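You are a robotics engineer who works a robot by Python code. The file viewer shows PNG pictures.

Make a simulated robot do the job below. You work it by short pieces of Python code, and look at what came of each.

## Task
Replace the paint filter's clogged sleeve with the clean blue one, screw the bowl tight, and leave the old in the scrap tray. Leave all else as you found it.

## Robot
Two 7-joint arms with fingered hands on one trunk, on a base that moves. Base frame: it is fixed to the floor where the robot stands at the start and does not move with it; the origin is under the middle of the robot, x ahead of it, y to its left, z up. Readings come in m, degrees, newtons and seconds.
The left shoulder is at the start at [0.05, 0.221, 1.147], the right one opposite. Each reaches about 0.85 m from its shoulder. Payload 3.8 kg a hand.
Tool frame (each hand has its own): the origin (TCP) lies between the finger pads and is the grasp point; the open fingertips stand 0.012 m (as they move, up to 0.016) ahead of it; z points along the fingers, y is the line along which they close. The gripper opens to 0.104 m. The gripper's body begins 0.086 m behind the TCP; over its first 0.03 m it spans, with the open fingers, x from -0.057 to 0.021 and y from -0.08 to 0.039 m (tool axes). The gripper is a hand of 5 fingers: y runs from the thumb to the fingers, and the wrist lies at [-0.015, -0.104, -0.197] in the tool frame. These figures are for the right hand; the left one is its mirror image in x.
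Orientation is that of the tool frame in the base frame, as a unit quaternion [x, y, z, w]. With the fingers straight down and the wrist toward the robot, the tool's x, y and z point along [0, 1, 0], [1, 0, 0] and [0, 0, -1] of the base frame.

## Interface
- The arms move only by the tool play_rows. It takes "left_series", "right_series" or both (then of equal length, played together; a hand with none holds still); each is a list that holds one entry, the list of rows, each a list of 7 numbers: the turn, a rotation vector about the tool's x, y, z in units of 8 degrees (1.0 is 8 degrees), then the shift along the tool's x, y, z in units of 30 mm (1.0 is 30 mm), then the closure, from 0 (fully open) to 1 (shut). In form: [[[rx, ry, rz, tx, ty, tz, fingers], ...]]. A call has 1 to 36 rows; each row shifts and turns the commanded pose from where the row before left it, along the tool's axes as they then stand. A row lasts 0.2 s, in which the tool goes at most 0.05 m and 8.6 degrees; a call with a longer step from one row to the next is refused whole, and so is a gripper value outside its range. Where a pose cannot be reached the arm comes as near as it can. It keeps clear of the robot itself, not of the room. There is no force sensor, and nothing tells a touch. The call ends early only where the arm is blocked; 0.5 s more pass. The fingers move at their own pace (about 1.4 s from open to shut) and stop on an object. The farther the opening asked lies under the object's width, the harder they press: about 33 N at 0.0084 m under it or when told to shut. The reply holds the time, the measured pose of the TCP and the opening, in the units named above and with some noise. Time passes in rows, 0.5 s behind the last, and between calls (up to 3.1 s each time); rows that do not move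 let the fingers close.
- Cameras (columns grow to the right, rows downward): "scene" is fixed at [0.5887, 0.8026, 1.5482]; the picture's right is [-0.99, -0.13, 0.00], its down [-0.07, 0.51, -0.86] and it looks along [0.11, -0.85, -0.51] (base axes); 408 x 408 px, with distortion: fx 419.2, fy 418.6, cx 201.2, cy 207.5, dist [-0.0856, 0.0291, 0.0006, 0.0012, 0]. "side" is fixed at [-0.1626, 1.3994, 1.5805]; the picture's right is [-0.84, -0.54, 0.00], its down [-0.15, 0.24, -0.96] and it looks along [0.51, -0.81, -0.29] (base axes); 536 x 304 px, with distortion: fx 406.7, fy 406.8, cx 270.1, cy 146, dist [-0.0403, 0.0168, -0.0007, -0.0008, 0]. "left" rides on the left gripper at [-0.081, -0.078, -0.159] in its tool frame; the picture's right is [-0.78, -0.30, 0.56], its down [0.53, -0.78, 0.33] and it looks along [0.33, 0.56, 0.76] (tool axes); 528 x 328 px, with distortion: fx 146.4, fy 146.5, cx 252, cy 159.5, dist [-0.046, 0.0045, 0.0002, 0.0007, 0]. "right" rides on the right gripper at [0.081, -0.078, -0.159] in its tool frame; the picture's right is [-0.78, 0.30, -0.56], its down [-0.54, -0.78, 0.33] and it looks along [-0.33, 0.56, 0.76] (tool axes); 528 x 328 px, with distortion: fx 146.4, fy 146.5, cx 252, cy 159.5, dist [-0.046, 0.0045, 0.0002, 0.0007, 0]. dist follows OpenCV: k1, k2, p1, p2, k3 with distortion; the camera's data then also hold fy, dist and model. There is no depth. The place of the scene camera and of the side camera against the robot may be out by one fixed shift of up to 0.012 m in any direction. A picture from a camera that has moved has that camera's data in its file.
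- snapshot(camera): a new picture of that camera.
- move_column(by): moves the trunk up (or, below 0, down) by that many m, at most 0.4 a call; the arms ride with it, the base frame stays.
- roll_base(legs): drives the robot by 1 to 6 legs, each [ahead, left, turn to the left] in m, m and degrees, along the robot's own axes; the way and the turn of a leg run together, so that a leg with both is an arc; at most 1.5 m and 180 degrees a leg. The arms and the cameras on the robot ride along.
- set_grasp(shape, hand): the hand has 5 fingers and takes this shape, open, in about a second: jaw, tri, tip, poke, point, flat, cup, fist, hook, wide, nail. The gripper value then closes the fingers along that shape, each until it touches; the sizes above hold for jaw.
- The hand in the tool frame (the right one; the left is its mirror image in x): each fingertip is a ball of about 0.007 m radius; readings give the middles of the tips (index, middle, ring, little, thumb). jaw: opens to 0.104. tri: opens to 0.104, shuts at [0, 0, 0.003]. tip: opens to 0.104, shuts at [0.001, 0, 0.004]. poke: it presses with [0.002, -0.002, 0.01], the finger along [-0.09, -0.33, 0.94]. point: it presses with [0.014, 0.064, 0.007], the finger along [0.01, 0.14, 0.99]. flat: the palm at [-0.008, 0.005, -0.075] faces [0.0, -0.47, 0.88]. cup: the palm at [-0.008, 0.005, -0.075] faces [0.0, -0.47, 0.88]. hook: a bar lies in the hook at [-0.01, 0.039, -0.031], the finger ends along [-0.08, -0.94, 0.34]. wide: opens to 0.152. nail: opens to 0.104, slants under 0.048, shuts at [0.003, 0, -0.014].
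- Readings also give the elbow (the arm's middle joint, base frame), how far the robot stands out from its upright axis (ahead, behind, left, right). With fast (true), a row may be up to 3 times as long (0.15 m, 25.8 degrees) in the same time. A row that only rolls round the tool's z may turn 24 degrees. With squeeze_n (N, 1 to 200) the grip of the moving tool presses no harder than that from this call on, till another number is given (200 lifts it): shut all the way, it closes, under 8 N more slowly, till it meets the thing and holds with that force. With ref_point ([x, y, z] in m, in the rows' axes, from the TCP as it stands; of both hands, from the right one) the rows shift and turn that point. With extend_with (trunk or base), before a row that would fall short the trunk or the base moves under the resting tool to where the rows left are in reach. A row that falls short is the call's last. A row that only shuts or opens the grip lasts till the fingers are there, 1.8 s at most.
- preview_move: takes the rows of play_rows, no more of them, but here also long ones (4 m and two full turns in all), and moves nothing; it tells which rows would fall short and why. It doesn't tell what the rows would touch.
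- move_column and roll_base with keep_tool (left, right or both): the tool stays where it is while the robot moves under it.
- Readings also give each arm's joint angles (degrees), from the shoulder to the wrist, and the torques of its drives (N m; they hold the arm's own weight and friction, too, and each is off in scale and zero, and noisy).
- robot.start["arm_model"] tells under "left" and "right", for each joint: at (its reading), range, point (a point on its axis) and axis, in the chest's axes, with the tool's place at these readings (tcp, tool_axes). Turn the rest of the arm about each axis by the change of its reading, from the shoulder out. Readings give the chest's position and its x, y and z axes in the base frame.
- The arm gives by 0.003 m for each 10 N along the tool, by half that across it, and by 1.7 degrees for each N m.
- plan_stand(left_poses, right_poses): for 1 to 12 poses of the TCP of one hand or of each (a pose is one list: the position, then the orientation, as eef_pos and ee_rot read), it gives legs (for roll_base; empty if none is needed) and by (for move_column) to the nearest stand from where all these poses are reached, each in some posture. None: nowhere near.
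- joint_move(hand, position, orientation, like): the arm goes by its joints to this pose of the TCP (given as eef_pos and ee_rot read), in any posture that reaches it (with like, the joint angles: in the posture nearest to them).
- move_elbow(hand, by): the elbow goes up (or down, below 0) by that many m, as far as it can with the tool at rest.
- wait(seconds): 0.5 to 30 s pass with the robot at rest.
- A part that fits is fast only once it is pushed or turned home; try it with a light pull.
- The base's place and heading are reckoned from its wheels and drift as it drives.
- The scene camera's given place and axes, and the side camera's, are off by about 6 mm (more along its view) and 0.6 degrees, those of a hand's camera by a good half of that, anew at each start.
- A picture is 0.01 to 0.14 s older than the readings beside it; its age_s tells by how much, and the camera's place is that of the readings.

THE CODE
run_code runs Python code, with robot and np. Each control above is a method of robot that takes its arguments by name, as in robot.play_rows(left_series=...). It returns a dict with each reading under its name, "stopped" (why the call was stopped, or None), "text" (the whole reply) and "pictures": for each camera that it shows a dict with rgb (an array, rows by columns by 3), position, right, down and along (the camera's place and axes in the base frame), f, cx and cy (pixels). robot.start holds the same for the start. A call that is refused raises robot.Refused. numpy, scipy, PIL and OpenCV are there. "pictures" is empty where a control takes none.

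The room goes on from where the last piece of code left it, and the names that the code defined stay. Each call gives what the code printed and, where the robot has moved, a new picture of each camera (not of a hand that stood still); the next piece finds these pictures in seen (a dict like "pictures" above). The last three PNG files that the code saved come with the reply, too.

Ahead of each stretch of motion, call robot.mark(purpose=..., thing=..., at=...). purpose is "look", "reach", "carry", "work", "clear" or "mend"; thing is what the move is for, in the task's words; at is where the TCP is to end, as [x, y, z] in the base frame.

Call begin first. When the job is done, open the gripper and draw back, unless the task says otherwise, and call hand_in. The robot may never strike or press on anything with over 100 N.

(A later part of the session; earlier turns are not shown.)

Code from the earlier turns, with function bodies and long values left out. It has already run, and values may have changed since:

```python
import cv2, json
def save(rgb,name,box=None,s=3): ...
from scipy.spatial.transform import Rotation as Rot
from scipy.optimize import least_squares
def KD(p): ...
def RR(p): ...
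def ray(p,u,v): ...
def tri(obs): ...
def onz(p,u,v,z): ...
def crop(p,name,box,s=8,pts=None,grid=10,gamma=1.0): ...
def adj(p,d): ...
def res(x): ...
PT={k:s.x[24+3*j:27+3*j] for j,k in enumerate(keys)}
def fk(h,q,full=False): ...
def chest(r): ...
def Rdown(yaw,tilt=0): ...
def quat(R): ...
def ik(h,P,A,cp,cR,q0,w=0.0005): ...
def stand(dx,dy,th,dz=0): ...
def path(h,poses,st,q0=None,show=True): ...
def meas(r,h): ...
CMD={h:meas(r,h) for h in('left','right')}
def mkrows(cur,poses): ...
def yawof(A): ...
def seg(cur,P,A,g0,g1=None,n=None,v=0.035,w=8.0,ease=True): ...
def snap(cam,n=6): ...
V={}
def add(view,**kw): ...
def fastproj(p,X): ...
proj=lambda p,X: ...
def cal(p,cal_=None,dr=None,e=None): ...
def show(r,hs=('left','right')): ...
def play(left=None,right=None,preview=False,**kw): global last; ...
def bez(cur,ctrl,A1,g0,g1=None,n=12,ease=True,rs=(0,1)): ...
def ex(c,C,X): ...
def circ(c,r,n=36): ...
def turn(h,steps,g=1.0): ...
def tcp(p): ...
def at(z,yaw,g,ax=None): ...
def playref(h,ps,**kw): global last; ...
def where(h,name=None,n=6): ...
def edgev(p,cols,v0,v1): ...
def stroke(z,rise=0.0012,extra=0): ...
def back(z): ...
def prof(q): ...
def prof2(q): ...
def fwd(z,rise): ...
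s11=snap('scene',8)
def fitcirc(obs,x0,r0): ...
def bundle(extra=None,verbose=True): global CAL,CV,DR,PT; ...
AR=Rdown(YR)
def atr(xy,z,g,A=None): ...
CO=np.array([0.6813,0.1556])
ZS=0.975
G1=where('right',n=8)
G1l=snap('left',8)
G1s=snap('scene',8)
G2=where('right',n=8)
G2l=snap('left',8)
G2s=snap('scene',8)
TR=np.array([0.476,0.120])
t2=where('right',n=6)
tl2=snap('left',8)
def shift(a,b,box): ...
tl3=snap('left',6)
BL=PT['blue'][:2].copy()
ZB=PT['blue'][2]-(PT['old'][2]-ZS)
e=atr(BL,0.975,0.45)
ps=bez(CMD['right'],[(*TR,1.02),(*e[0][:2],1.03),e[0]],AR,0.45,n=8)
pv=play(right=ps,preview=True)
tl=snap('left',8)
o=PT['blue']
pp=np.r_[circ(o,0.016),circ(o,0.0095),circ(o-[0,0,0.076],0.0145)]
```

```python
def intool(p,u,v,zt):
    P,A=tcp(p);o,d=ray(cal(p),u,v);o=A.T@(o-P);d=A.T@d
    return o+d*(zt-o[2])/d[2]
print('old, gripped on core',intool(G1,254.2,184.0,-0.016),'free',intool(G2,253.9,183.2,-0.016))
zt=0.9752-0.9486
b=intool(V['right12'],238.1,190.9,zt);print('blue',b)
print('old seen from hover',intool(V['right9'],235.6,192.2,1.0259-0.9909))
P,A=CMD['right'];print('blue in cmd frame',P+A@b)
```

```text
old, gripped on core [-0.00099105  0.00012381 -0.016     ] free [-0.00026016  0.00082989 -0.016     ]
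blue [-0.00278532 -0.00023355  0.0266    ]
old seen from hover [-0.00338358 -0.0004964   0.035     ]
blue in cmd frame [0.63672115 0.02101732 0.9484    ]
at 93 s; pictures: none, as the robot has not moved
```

```python
BL=np.array([0.6368,0.0214])
ps=[atr(BL,0.966,0.45),atr(BL,0.95,0.47),atr(BL,0.938,0.5),atr(BL,ZB,0.55),atr(BL,ZB,1.0)]
r=play(right=ps,squeeze_n=20);print(r['right_fingertips'])
t=where('right',n=8);ts=snap('scene',8)
crop(t,'a.png',(190,140,290,235),10,gamma=0.8)
crop(ts,'b.png',(190,225,275,305),10,gamma=0.8)
```

```text
t 96.0 stopped None
right [0.637  0.0207 0.9325] yaw 35.1 dP mm [ 1.2 -0.4 -0.1] dR [-0.   0.2  0.1] w 0.0234
   q [83.5, 46.1, -75.7, 107.9, 64.9, -63.2, 28.1] tau [13.86, -0.02, 9.2, 0.51, -0.37, 0.75, 0.22] elb [0.3736, -0.3225, 1.0969]
["right joints allow a turn about the tool's z of: [160.0, -170.0]"]
[[0.007, 0.0174, 0.0046], [-0.0088, 0.0132, 0.0029], [-0.0251, -0.0073, -0.056], [-0.0368, -0.0083, -0.0616], [-0.0001, -0.0209, 0.0029]]
cam-tcp right [0.6362 0.0209 0.9318] yaw 35.18 dP mm [ 0.4 -0.2 -0.8] dR [ 0.01 -0.02  0.18]
at 96 s; pictures: scene, right, side, a.png, b.png
```

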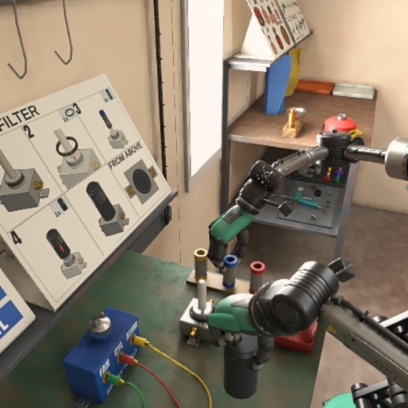

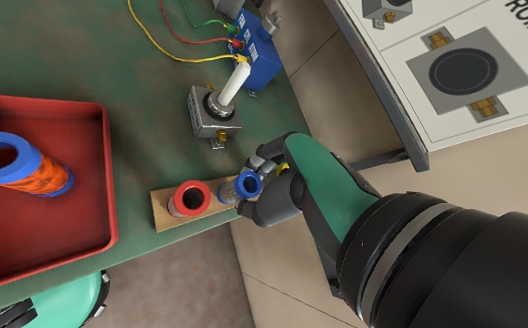

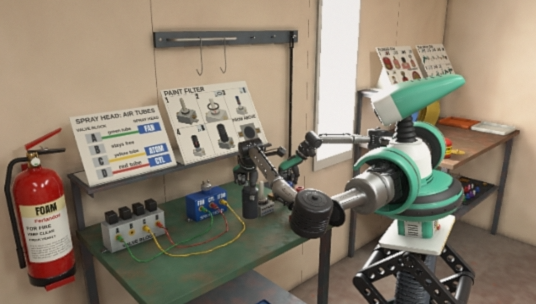

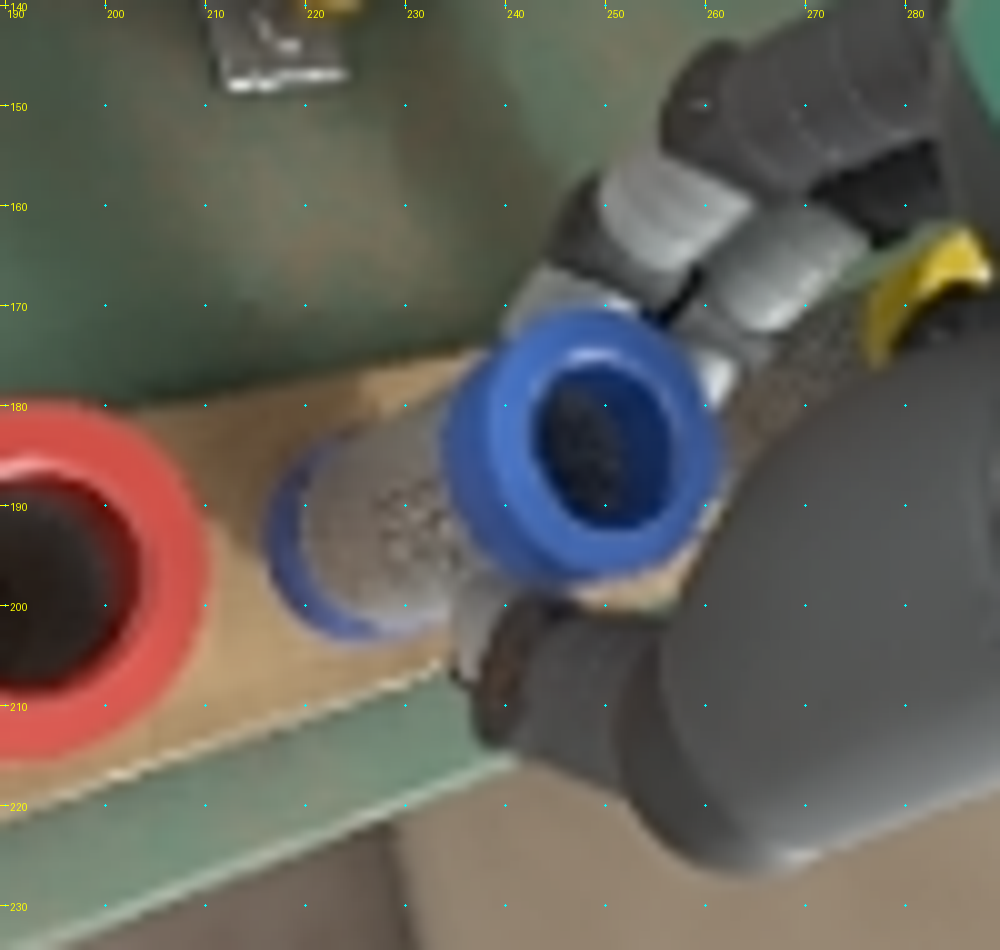

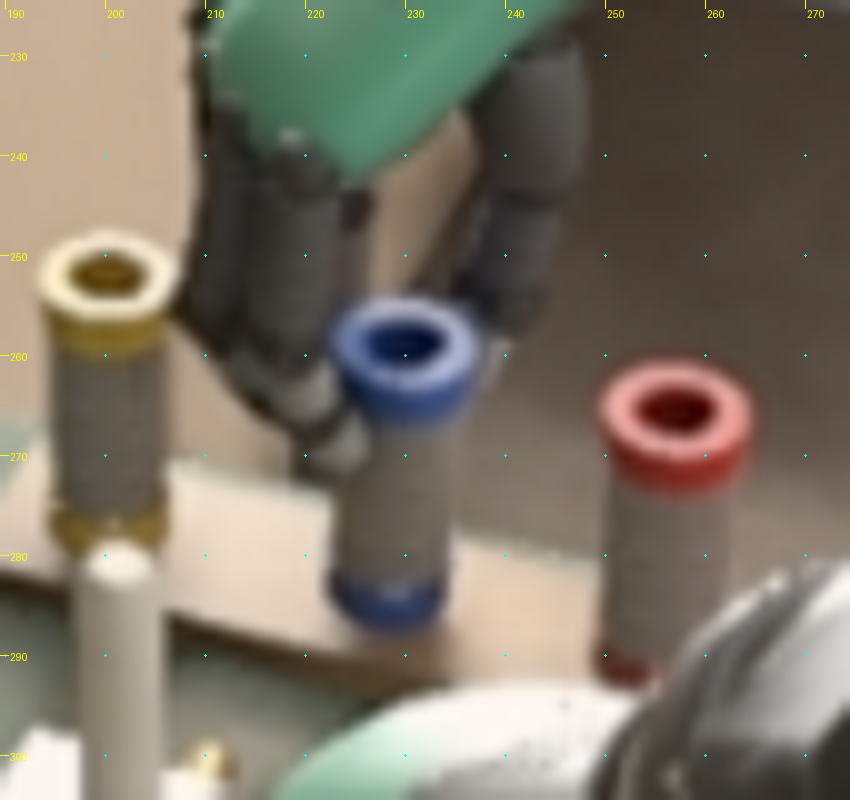

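```python
robot.mark(purpose='carry',thing='clean blue sleeve onto the core',at=[*CO,ZS])
ps=[atr(BL,ZB+0.008,1.0),atr(BL,ZB+0.028,1.0)]
e=atr(CO+[0.002,0.001],1.064,1.0)
ps+=bez(ps[-1][:2],[(*ps[-1][0][:2],1.07),(0.66,0.08,1.085),e[0]],AR,1.0,n=8)
print(np.array([x[0] for x in ps]).round(3))
pv=play(right=ps,preview=True)
if pv['text'].startswith('every'): r=play(right=ps);print(r['right_fingertips'])
N2=where('right',n=8);N2l=snap('left',8);N2s=snap('scene',8)
crop(N2,'a.png',(180,150,280,240),10,gamma=0.8)
crop(N2l,'b.png',(215,20,315,140),8,gamma=0.8)
crop(N2s,'c.png',(170,220,235,335),9,gamma=0.8)
```

```text
[[0.636 0.021 0.941]
 [0.636 0.021 0.961]
 [0.636 0.022 0.978]
 [0.638 0.026 1.008]
 [0.642 0.036 1.036]
 [0.649 0.056 1.058]
 [0.659 0.083 1.07 ]
 [0.668 0.112 1.072]
 [0.678 0.141 1.068]
 [0.682 0.156 1.064]]
every row is in reach
right fingertips at the last pose, as now bent (base frame): [[0.692, 0.172, 1.06], [0.699, 0.156, 1.061], [0.691, 0.131, 1.12], [0.697, 0.121, 1.126], [0.666, 0.144, 1.061]]
t 98.5 stopped None
right [0.6813 0.1552 1.0624] yaw 35.1 dP mm [-1.  -1.1 -1.6] dR [-0.2  0.2  0.1] w 0.017
   q [99.5, 16.5, -73.1, 80.4, 71.0, -74.8, 28.6] tau [16.68, -0.15, 8.62, -0.04, -0.5, 0.83, 0.25] elb [0.4399, -0.1846, 1.1619]
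["right joints allow a turn about the tool's z of: [100.0, -70.0]"]
[[0.0086, 0.0173, 0.0055], [-0.0085, 0.0108, 0.0027], [-0.025, -0.0043, -0.0652], [-0.0376, -0.0047, -0.0698], [0.0012, -0.0189, 0.003]]
cam-tcp right [0.6816 0.1545 1.062 ] yaw 35.15 dP mm [-0.7 -1.7 -2. ] dR [-0.08  0.06  0.15]
at 98 s; pictures: scene, right, side, a.png, b.png, c.png
```

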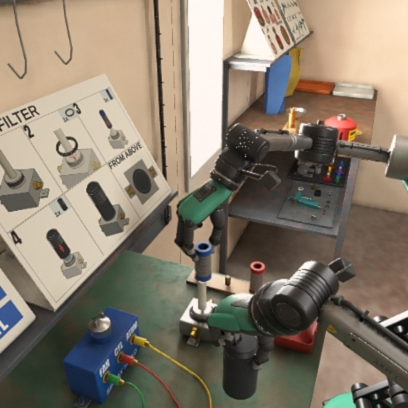

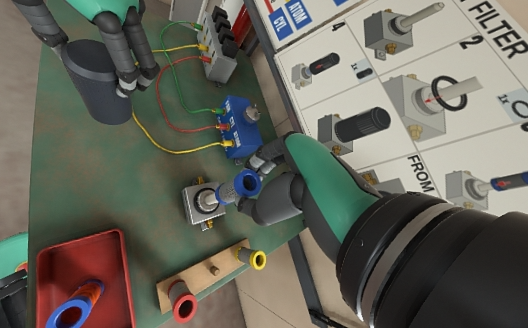

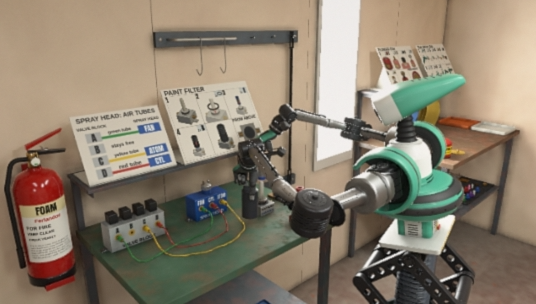

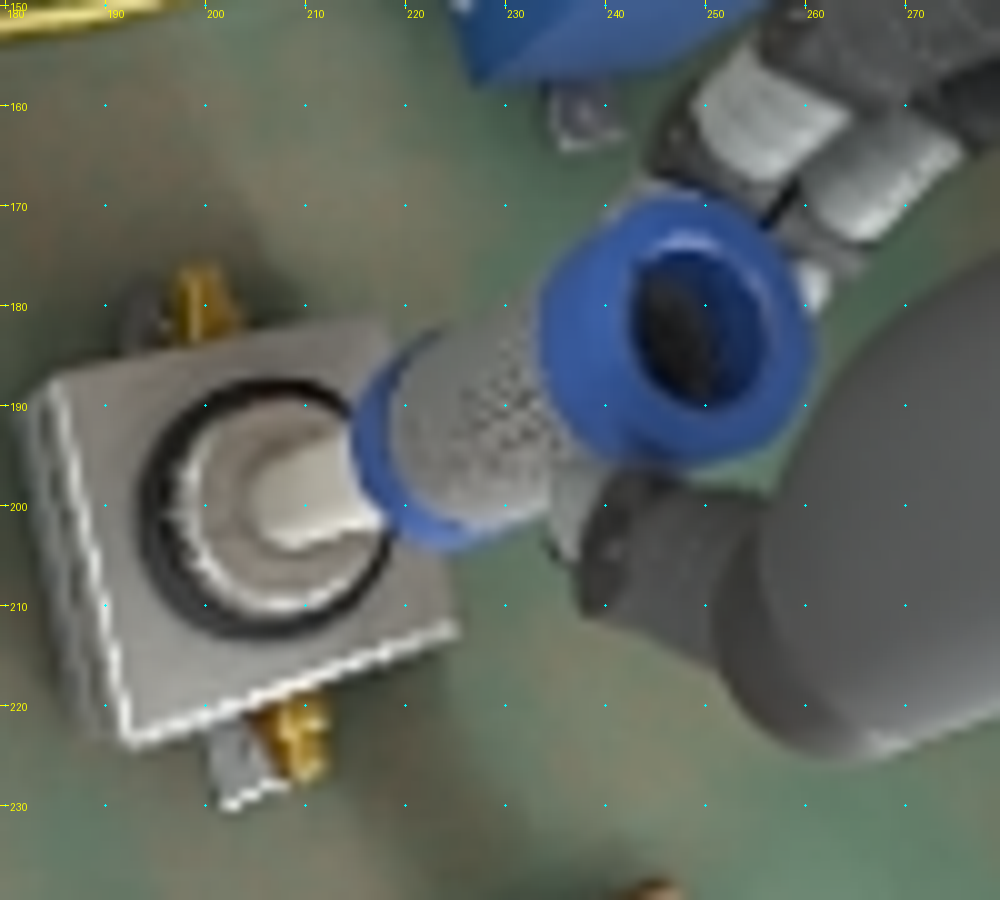

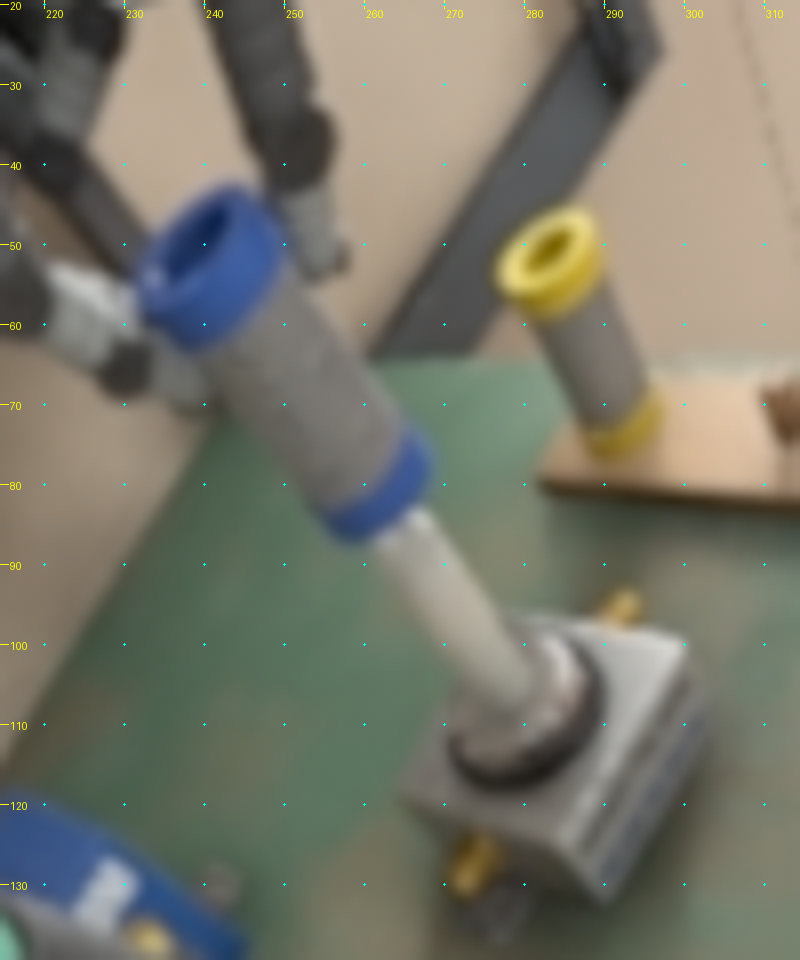

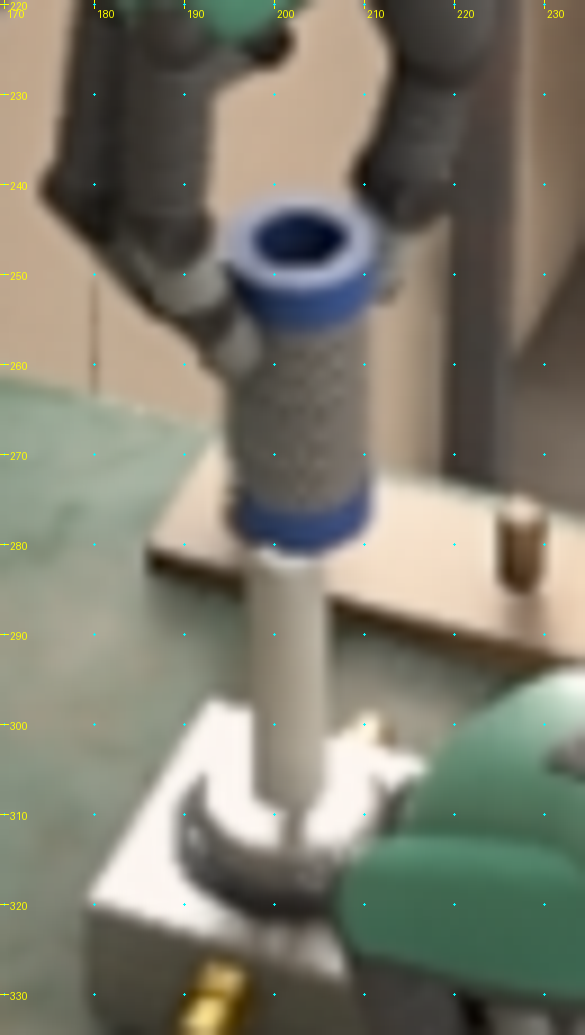

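```python
def blueness(p):
    a=p['rgb'].astype(np.float32);return np.clip(((a[...,2]-a[...,0])/(a.sum(2)+30)-0.04)/0.2,0,1).astype(np.float32)
def shiftf(A,Bm,box,init=(0,0)):
    x0,y0,x1,y1=box;W=np.array([[1,0,x0+init[0]],[0,1,y0+init[1]]],np.float32)
    cc,W=cv2.findTransformECC(A[y0:y1,x0:x1].copy(),Bm,W,cv2.MOTION_TRANSLATION,(3,200,1e-6),None,3)
    return np.array([W[0,2]-x0,W[1,2]-y0],float),cc
blk=shift(G2,N2,(182,205,215,230));print('block',blk)
def J(p,X):
    return np.array([(proj(p,X+d*1e-3)[0]-proj(p,X)[0])/1e-3 for d in np.eye(3)]).T
boxes={'bot':[(G2s,N2s,(192,270,213,283),(0.5,1.8)),(G2l,N2l,(250,68,271,89),(1,1.5)),(G2,N2,(213,180,233,207),(-3,.5))],
       'top':[(G2s,N2s,(192,237,213,256),(0.7,2.6)),(G2l,N2l,(230,37,252,62),(.6,3)),(G2,N2,(235,167,268,200),(-4,-1))]}
DD={}
for k,X in(('bot',np.array([0.681,0.155,1.006])),('top',np.array([0.681,0.155,1.076]))):
    A_=[];b_=[]
    for i,(a,b,box,ini) in enumerate(boxes[k]):
        s,cc=shiftf(blueness(a),blueness(b),box,ini);print(k,i,s.round(2),round(cc,3))
        if i==2: s=s-blk[0]*(1.4 if k=='bot' else 1.9)
        A_.append(J(cal(a),X));b_.append(s)
    A_=np.vstack(A_);b_=np.concatenate(b_);d=np.linalg.lstsq(A_,b_,rcond=None)[0];DD[k]=d;print(k,(d*1000).round(1),(A_@d-b_).round(2))
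print('top old',tri([(cal(G2s),202.0,243.5),(cal(G2l),238.2,46.5),(cal(G2),253.8,183.3)]))
print('top new',tri([(cal(N2s),202.7,246.1),(cal(N2l),238.8,50),(cal(N2),249.5,182.3)]))
print('core top',tri([(cal(ts),201.3,280.6),(cal(V['left9']),264,85.3),(cal(V['right9']),234.6,192.2),(cal(G1),253,183.6)]))
```

```text
block (array([-0.3 ,  0.84], dtype=float32), 0.958)
bot 0 [0.56 1.5 ] 0.987
bot 1 [0.77 1.24] 0.99
bot 2 [-2.3   0.39] 0.969
bot [-1.6  2.3 -1.6] [ 0.07 -0.07 -0.15  0.14 -0.02  0.1 ]
top 0 [0.82 2.59] 0.963
top 1 [1.25 2.75] 0.976
top 2 [-4.39 -0.54] 0.96
top [-2.1  4.2 -2.6] [-0.02 -0.13 -0.36  0.12 -0.18  0.22]
top old (array([0.68020024, 0.15438126, 1.07939294]), [array([-0.1, -0.1]), array([-0.2, -0. ]), array([-0.5,  0.3])])
top new (array([0.67839222, 0.15855566, 1.07622198]), [array([-0.2, -0. ]), array([ 0.1, -0.2]), array([-0.2, -0.1])])
core top (array([0.68128265, 0.155566  , 0.98784861]), [array([0.1, 0. ]), array([-0.1,  0.1]), array([-0.1, -0.2]), array([0.2, 0.4])])
at 98 s; pictures: none, as the robot has not moved
```

```python
from scipy.ndimage import map_coordinates
def fit_ring(views,c0,r0,masks):
    # outer silhouette of the lower rim: blue edge along the outward normal
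    pts_=[]
    for p,mk in zip(views,masks):
        pc=cal(p);Bn=blueness(p);uv=proj(pc,circ(c0,r0,72));cu=proj(pc,c0)[0]
        dn=cu-proj(pc,np.array(c0)+[0,0,0.01])[0];dn/=np.linalg.norm(dn)
        a=p['rgb'].astype(float)
        for i in range(72):
            tg=uv[(i+1)%72]-uv[i-1];n=np.array([tg[1],-tg[0]]);n/=np.linalg.norm(n)
            if n@(uv[i]-cu)<0:n=-n
            if n@dn<0.05: continue
            ss=np.arange(-2.0,3.01,0.1);xy=uv[i]+ss[:,None]*n
            col=np.stack([map_coordinates(a[...,k],[xy[:,1],xy[:,0]],order=1) for k in range(3)],1)
            g=np.linalg.norm(np.gradient(cv2.GaussianBlur(col,(1,9),3),axis=0),axis=1);j=np.argmax(g[3:-3])+3
            pts_.append((pc,xy[j]))
    def f(x):
        out=[]
        for pc,q in pts_:
            uv=proj(pc,circ(x[:3],x[3],180));cu=uv.mean(0);d=np.linalg.norm(uv-q,axis=1);j=d.argmin()
            tg=uv[(j+1)%180]-uv[j-1];n=np.array([tg[1],-tg[0]]);n/=np.linalg.norm(n)
            if n@(uv[j]-cu)<0:n=-n
            out.append(n@(q-uv[j]))
        return np.array(out)
    s=least_squares(f,np.r_[c0,r0],loss='soft_l1',f_scale=0.3,x_scale=0.001,diff_step=1e-4)
    return s.x,np.std(s.fun)
print('old',fit_ring([G2s,G2l,G2],[0.6795,0.1545,1.0035],0.0148,[0]*3))
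x,sd=fit_ring([N2s,N2l,N2],[0.678,0.1568,1.002],0.0148,[0]*3);print('new',x,sd)
print('old on core',fit_ring([G1s,G1l,G1],[0.681,0.1556,0.915],0.0148,[0]*3))
pp=np.r_[circ(x[:3],x[3]),circ([0.6813,0.1556,0.9878],0.006),circ([0.6813,0.1556,0.915],0.0087),circ([0.6784,0.1586,1.0762],0.016)]
crop(cal(N2),'a.png',(190,160,270,220),12,pts=pp,gamma=0.8)
crop(cal(N2l),'b.png',(225,35,295,120),10,pts=pp,gamma=0.8)
crop(cal(N2s),'c.png',(180,235,225,320),12,pts=pp,gamma=0.8)
```

```text
old (array([0.68053712, 0.1543279 , 1.00244747, 0.01546042]), np.float64(0.6387347642885719))
new [0.67869131 0.15618417 1.00036873 0.01593235] 0.6170598625778269
old on core (array([0.68222573, 0.15271503, 0.91028563, 0.01625491]), np.float64(0.9714587267640991))
at 98 s; pictures: a.png, b.png, c.png
```

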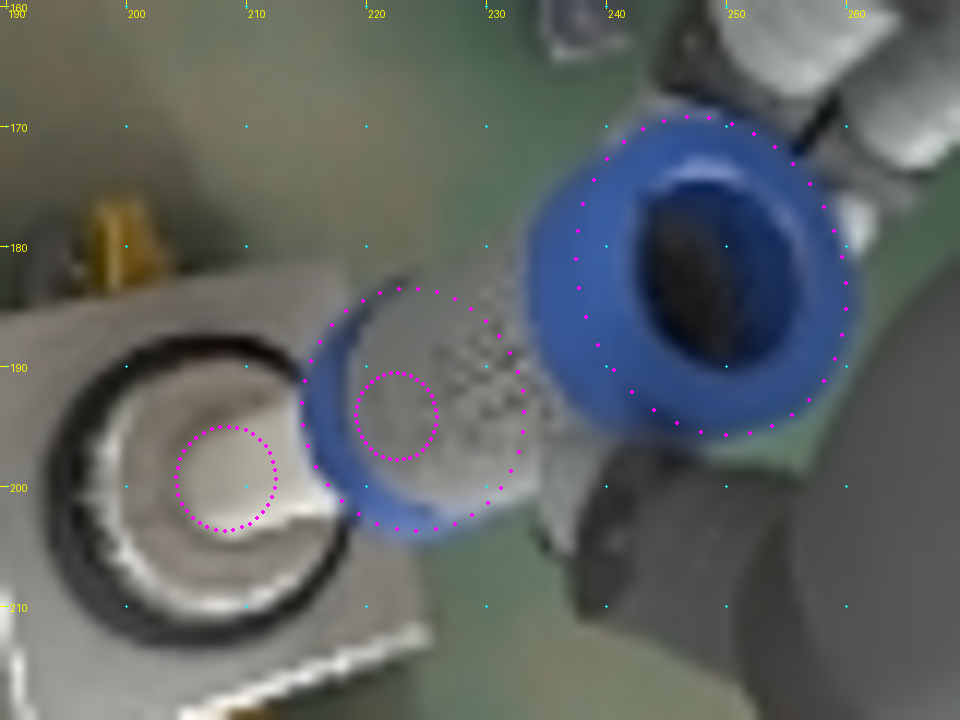

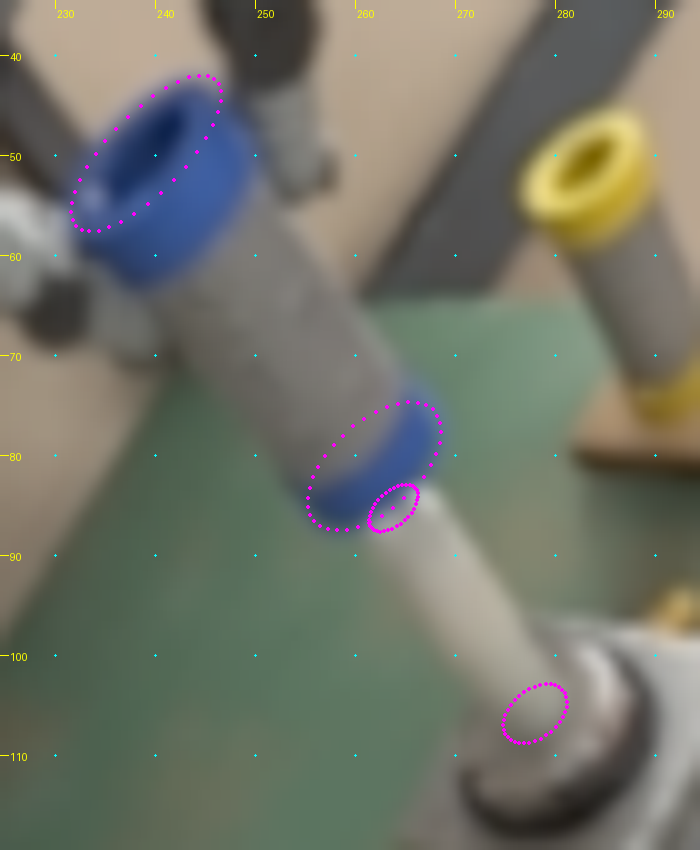

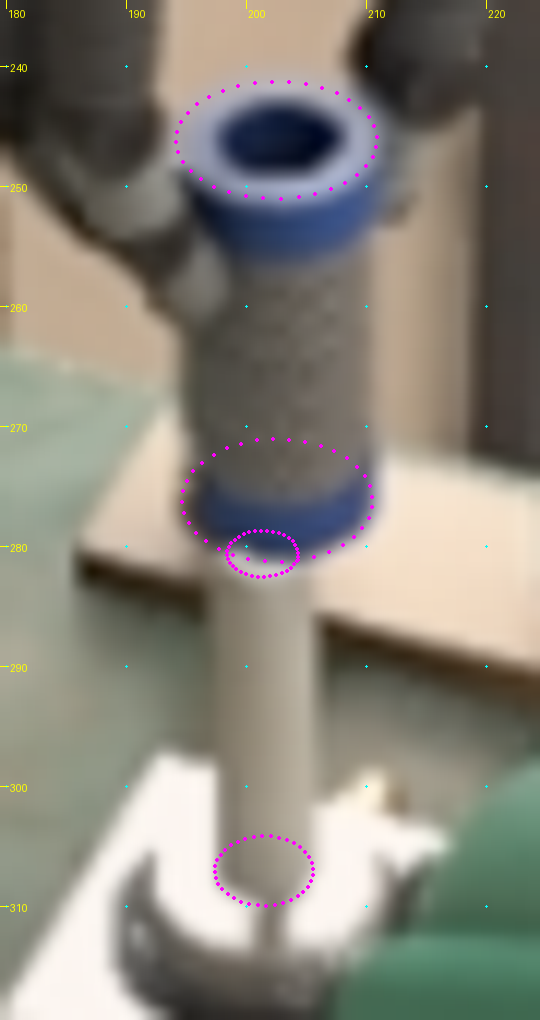

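```python
P,A=CMD['right'];bot=np.array([0.6783,0.1563,1.001])+np.array([0.0008,0.0014,0.0018])
Rx=Rot.from_euler('x',1.6,degrees=True).as_matrix()
AN=Rx@A;PN=bot+Rx@(P-bot)+np.array([0.0026,-0.0014,0])
def dn(d,g=1.0,dxy=(0,0)): return (PN+[dxy[0],dxy[1],-d],AN,g)
r=play(right=[dn(0.004),dn(0.009),dn(0.014),dn(0.019),dn(0.024)]);print(r['right_fingertips'])
N3=where('right',n=8);N3l=snap('left',8);N3s=snap('scene',8)
crop(N3,'a.png',(180,150,280,240),10,gamma=0.8)
crop(N3l,'b.png',(215,20,315,140),8,gamma=0.8)
crop(N3s,'c.png',(170,220,235,335),9,gamma=0.8)
```

```text
t 99.9 stopped None
right [0.6856 0.1524 1.0388] yaw 35.1 dP mm [ 0.7 -0.8 -1.1] dR [0.1 0.1 0.1] w 0.0172
   q [96.4, 18.3, -73.3, 82.2, 69.4, -71.6, 29.1] tau [16.79, -1.12, 8.9, -0.21, -0.39, 0.79, 0.17] elb [0.4386, -0.1975, 1.1486]
["right joints allow a turn about the tool's z of: [100.0, -70.0]"]
[[0.0103, 0.0165, 0.0038], [-0.0103, 0.0104, 0.0032], [-0.025, -0.0043, -0.0652], [-0.0376, -0.0047, -0.0698], [-0.0004, -0.0184, 0.0031]]
cam-tcp right [0.685  0.1536 1.0401] yaw 35.11 dP mm [0.1 0.4 0.2] dR [0.26 0.02 0.13]
at 100 s; pictures: scene, right, side, a.png, b.png, c.png
```

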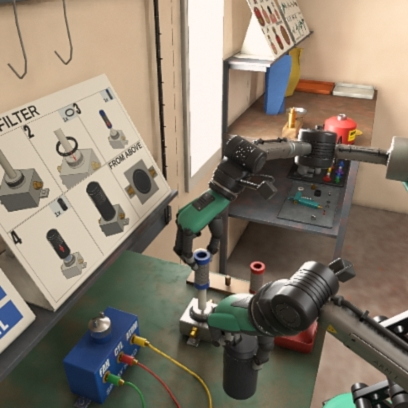

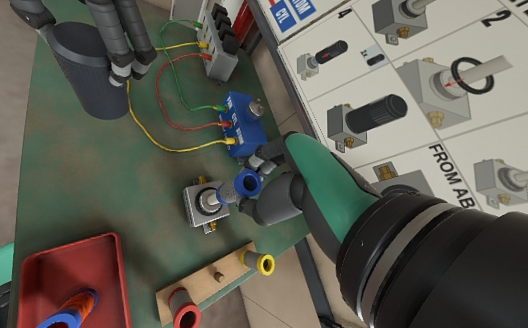

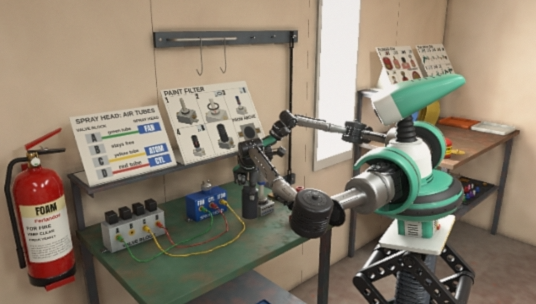

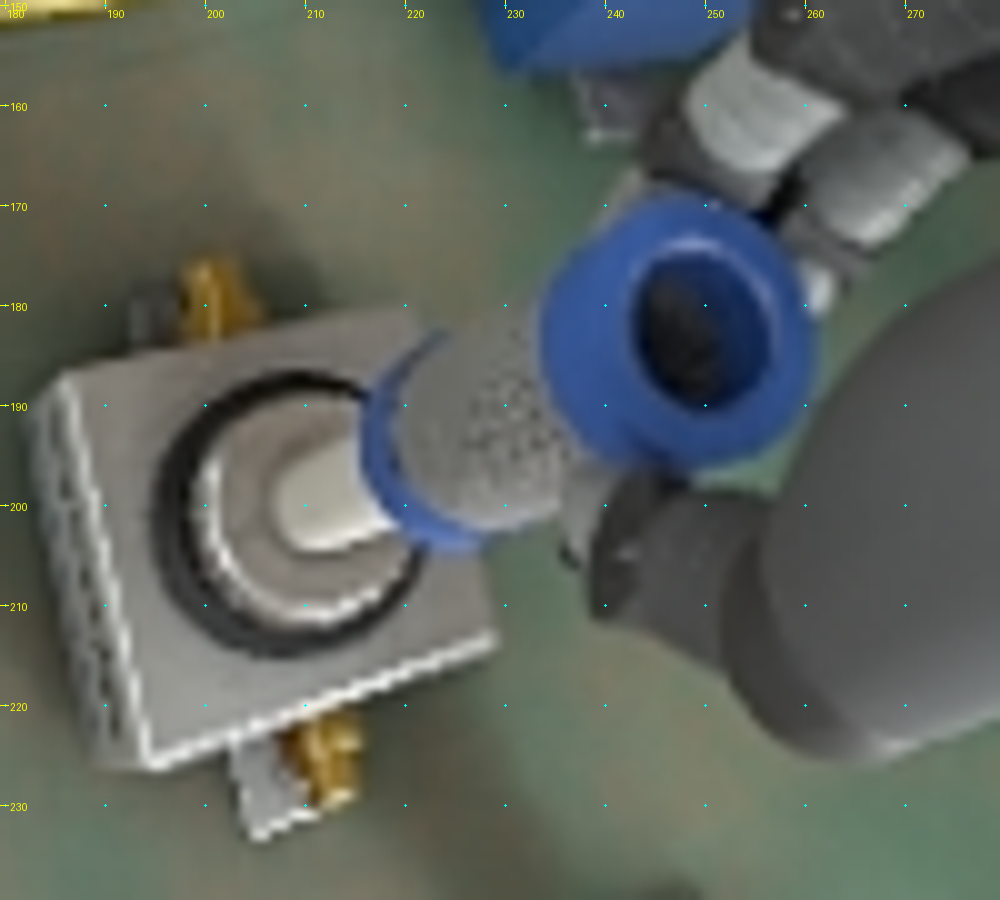

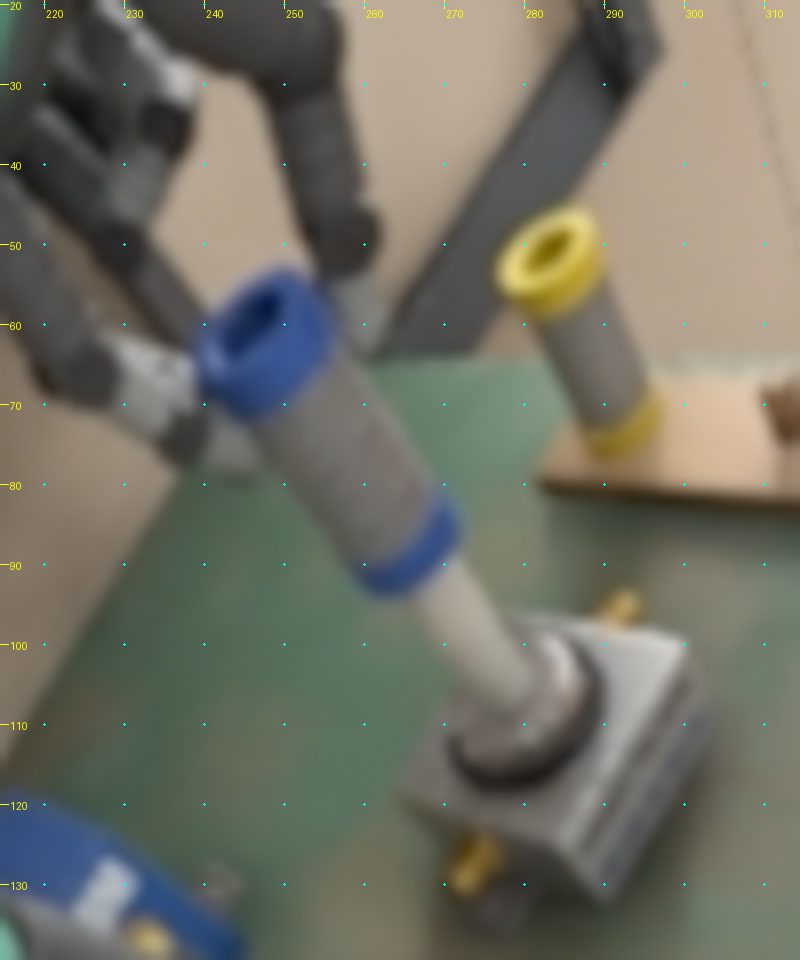

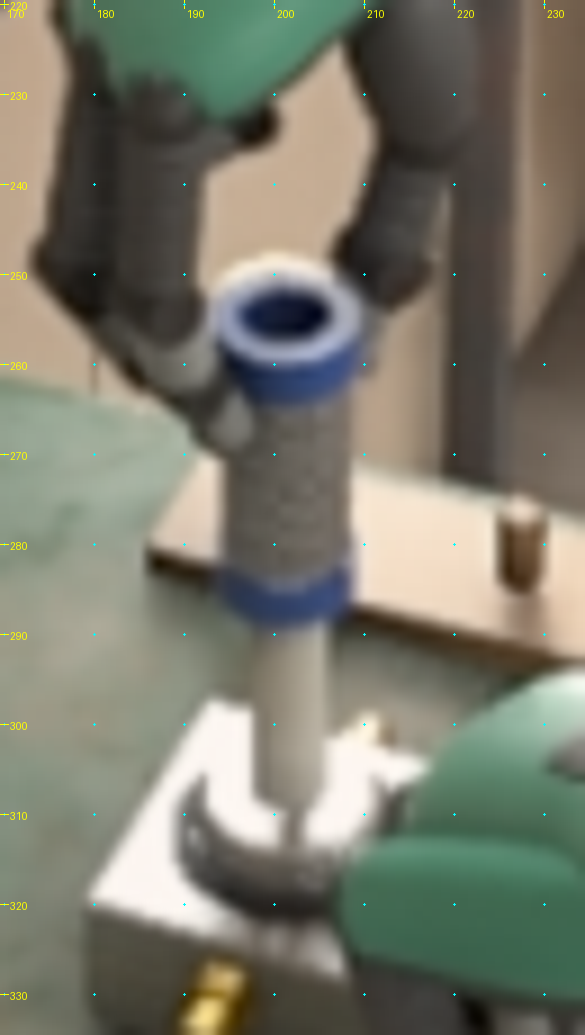

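```python
robot.mark(purpose='work',thing='clean blue sleeve (press home)',at=[*CO,0.975])
r=play(right=[dn(d) for d in(0.031,0.042,0.054,0.066,0.076,0.082,0.086)]);print(r['right_fingertips'])
N4=where('right',n=8);N4l=snap('left',8);N4s=snap('scene',8)
crop(N4,'a.png',(190,140,290,235),10,gamma=0.8)
crop(N4l,'b.png',(235,55,315,140),10,gamma=0.8)
crop(N4s,'c.png',(170,255,235,335),10,gamma=0.8)
```

```text
t 101.7 stopped None
right [0.6847 0.1528 0.9776] yaw 35.1 dP mm [-0.2 -0.4 -0.3] dR [0.1 0.1 0.1] w 0.0167
   q [90.3, 19.6, -75.9, 84.5, 64.3, -66.7, 30.6] tau [16.4, -0.7, 9.04, 0.68, -0.46, 0.84, 0.22] elb [0.4353, -0.2005, 1.1177]
["right joints allow a turn about the tool's z of: [110.0, -80.0]"]
[[0.0082, 0.0168, 0.0037], [-0.0103, 0.0104, 0.0032], [-0.025, -0.0043, -0.0652], [-0.0376, -0.0047, -0.0698], [-0.0004, -0.0184, 0.0031]]
cam-tcp right [0.6848 0.1532 0.9776] yaw 35.06 dP mm [-0.1 -0.  -0.3] dR [ 0.18 -0.11  0.07]
at 102 s; pictures: scene, right, side, a.png, b.png, c.png
```

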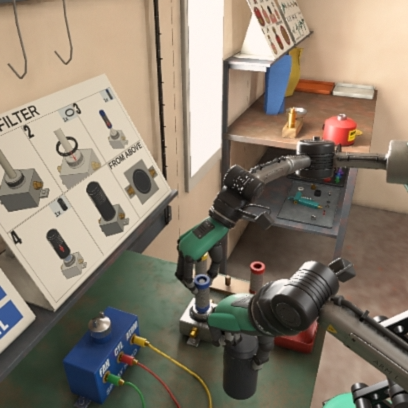

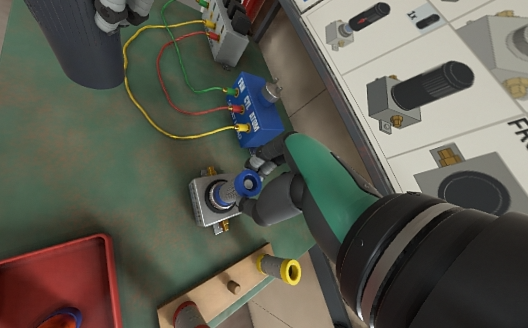

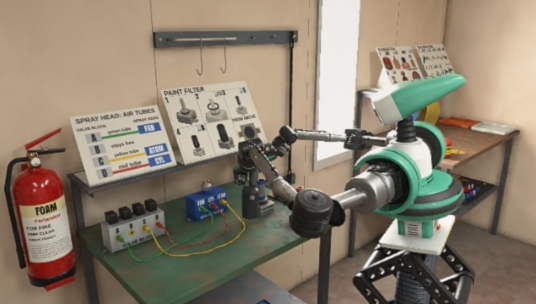

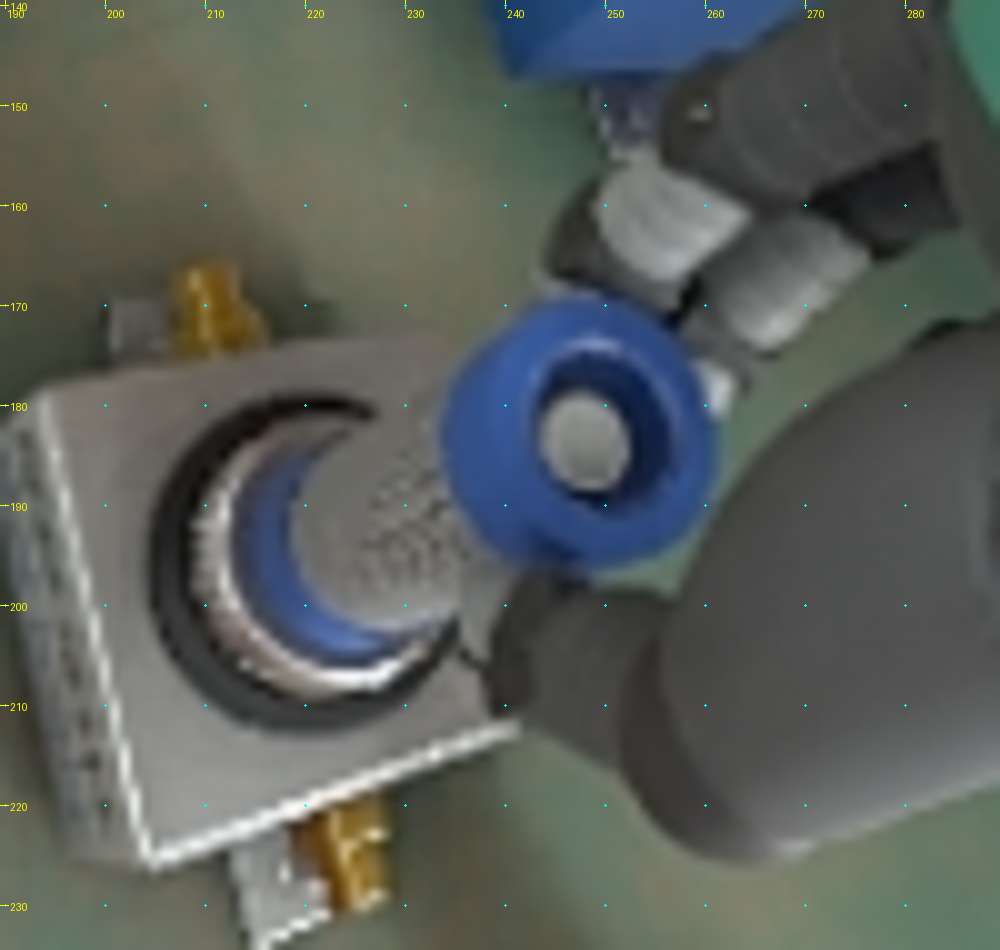

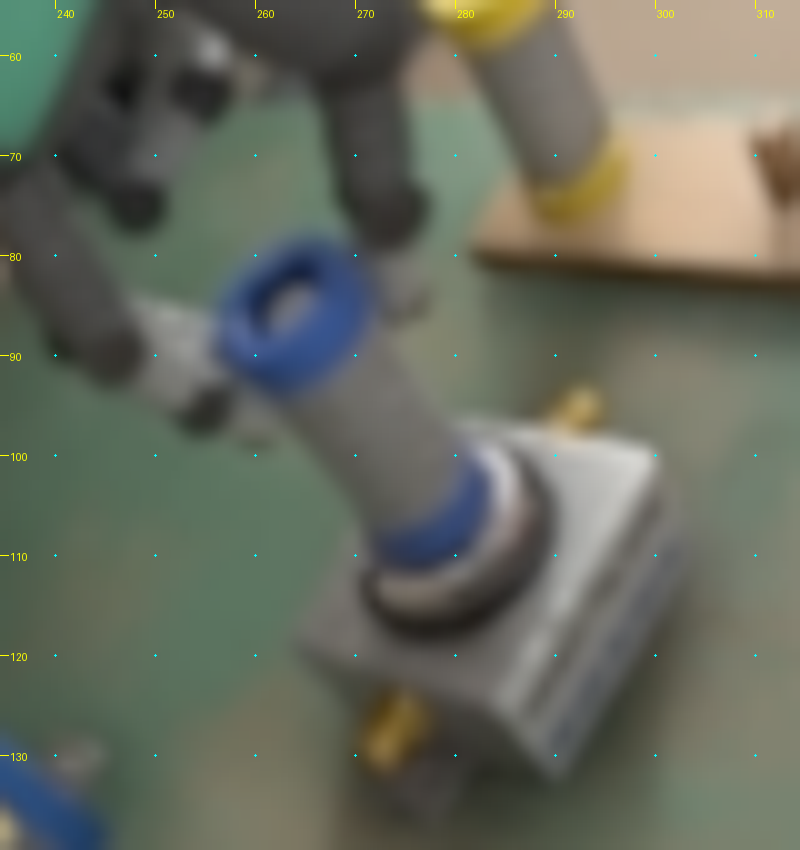

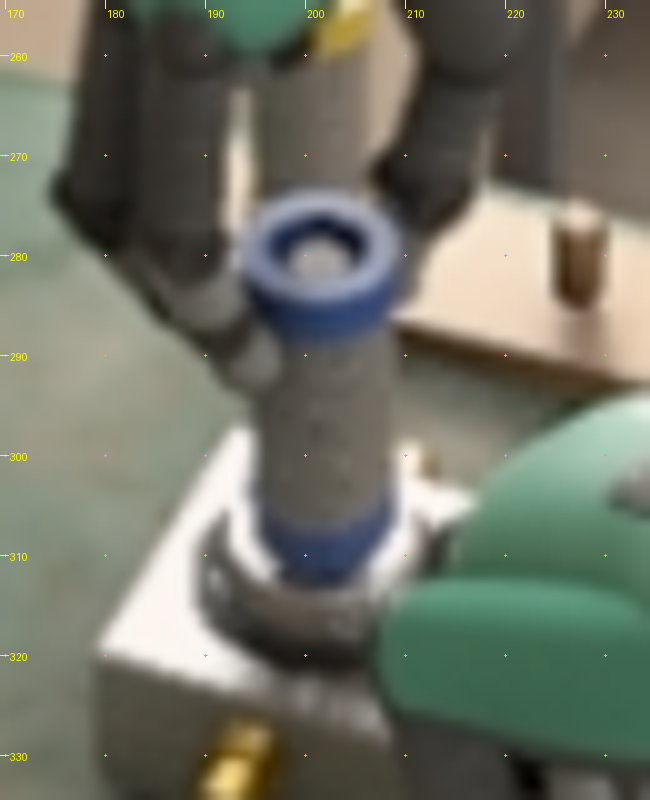

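```python
r=play(right=[dn(0.0885,1,(-0.0003,0)),dn(0.091,1,(-0.0005,0))]);print(r['right_fingertips'])
N5=where('right',n=8);N5l=snap('left',8);N5s=snap('scene',10)
for nm,a,b in(('old free',s11,N5s),('old gripped',G1s,N5s),('before press',N4s,N5s)):
    print(nm,'top',shiftf(blueness(a),blueness(b),(196,272,211,290))[0].round(2),'bottom',shiftf(blueness(a),blueness(b),(193,303,210,316))[0].round(2))
crop(N5,'a.png',(190,140,290,235),10,gamma=0.8)
crop(N5s,'c.png',(170,255,235,335),10,gamma=0.8)
```

```text
t 102.3 stopped None
right [0.6833 0.152  0.9762] yaw 35.0 dP mm [-1.1 -1.2  3.3] dR [ 0.2 -0.  -0. ] w 0.0168
   q [90.9, 20.0, -77.1, 84.8, 64.6, -65.7, 31.2] tau [13.24, -1.02, 6.72, 0.65, -0.06, 0.38, 0.23] elb [0.4372, -0.2043, 1.1168]
["right joints allow a turn about the tool's z of: [110.0, -80.0]"]
[[0.0082, 0.0168, 0.0037], [-0.0103, 0.0104, 0.0032], [-0.025, -0.0043, -0.0652], [-0.0376, -0.0047, -0.0698], [-0.0004, -0.0184, 0.0031]]
cam-tcp right [0.6835 0.1523 0.9748] yaw 35.02 dP mm [-0.9 -0.9  1.8] dR [ 0.36 -0.15  0.04]
old free top [0.79 0.38] bottom [ 0.27 -0.22]
old gripped top [0.16 0.35] bottom [ 0.13 -0.11]
before press top [0.53 0.32] bottom [0.21 0.53]
at 102 s; pictures: scene, side, a.png, c.png
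```

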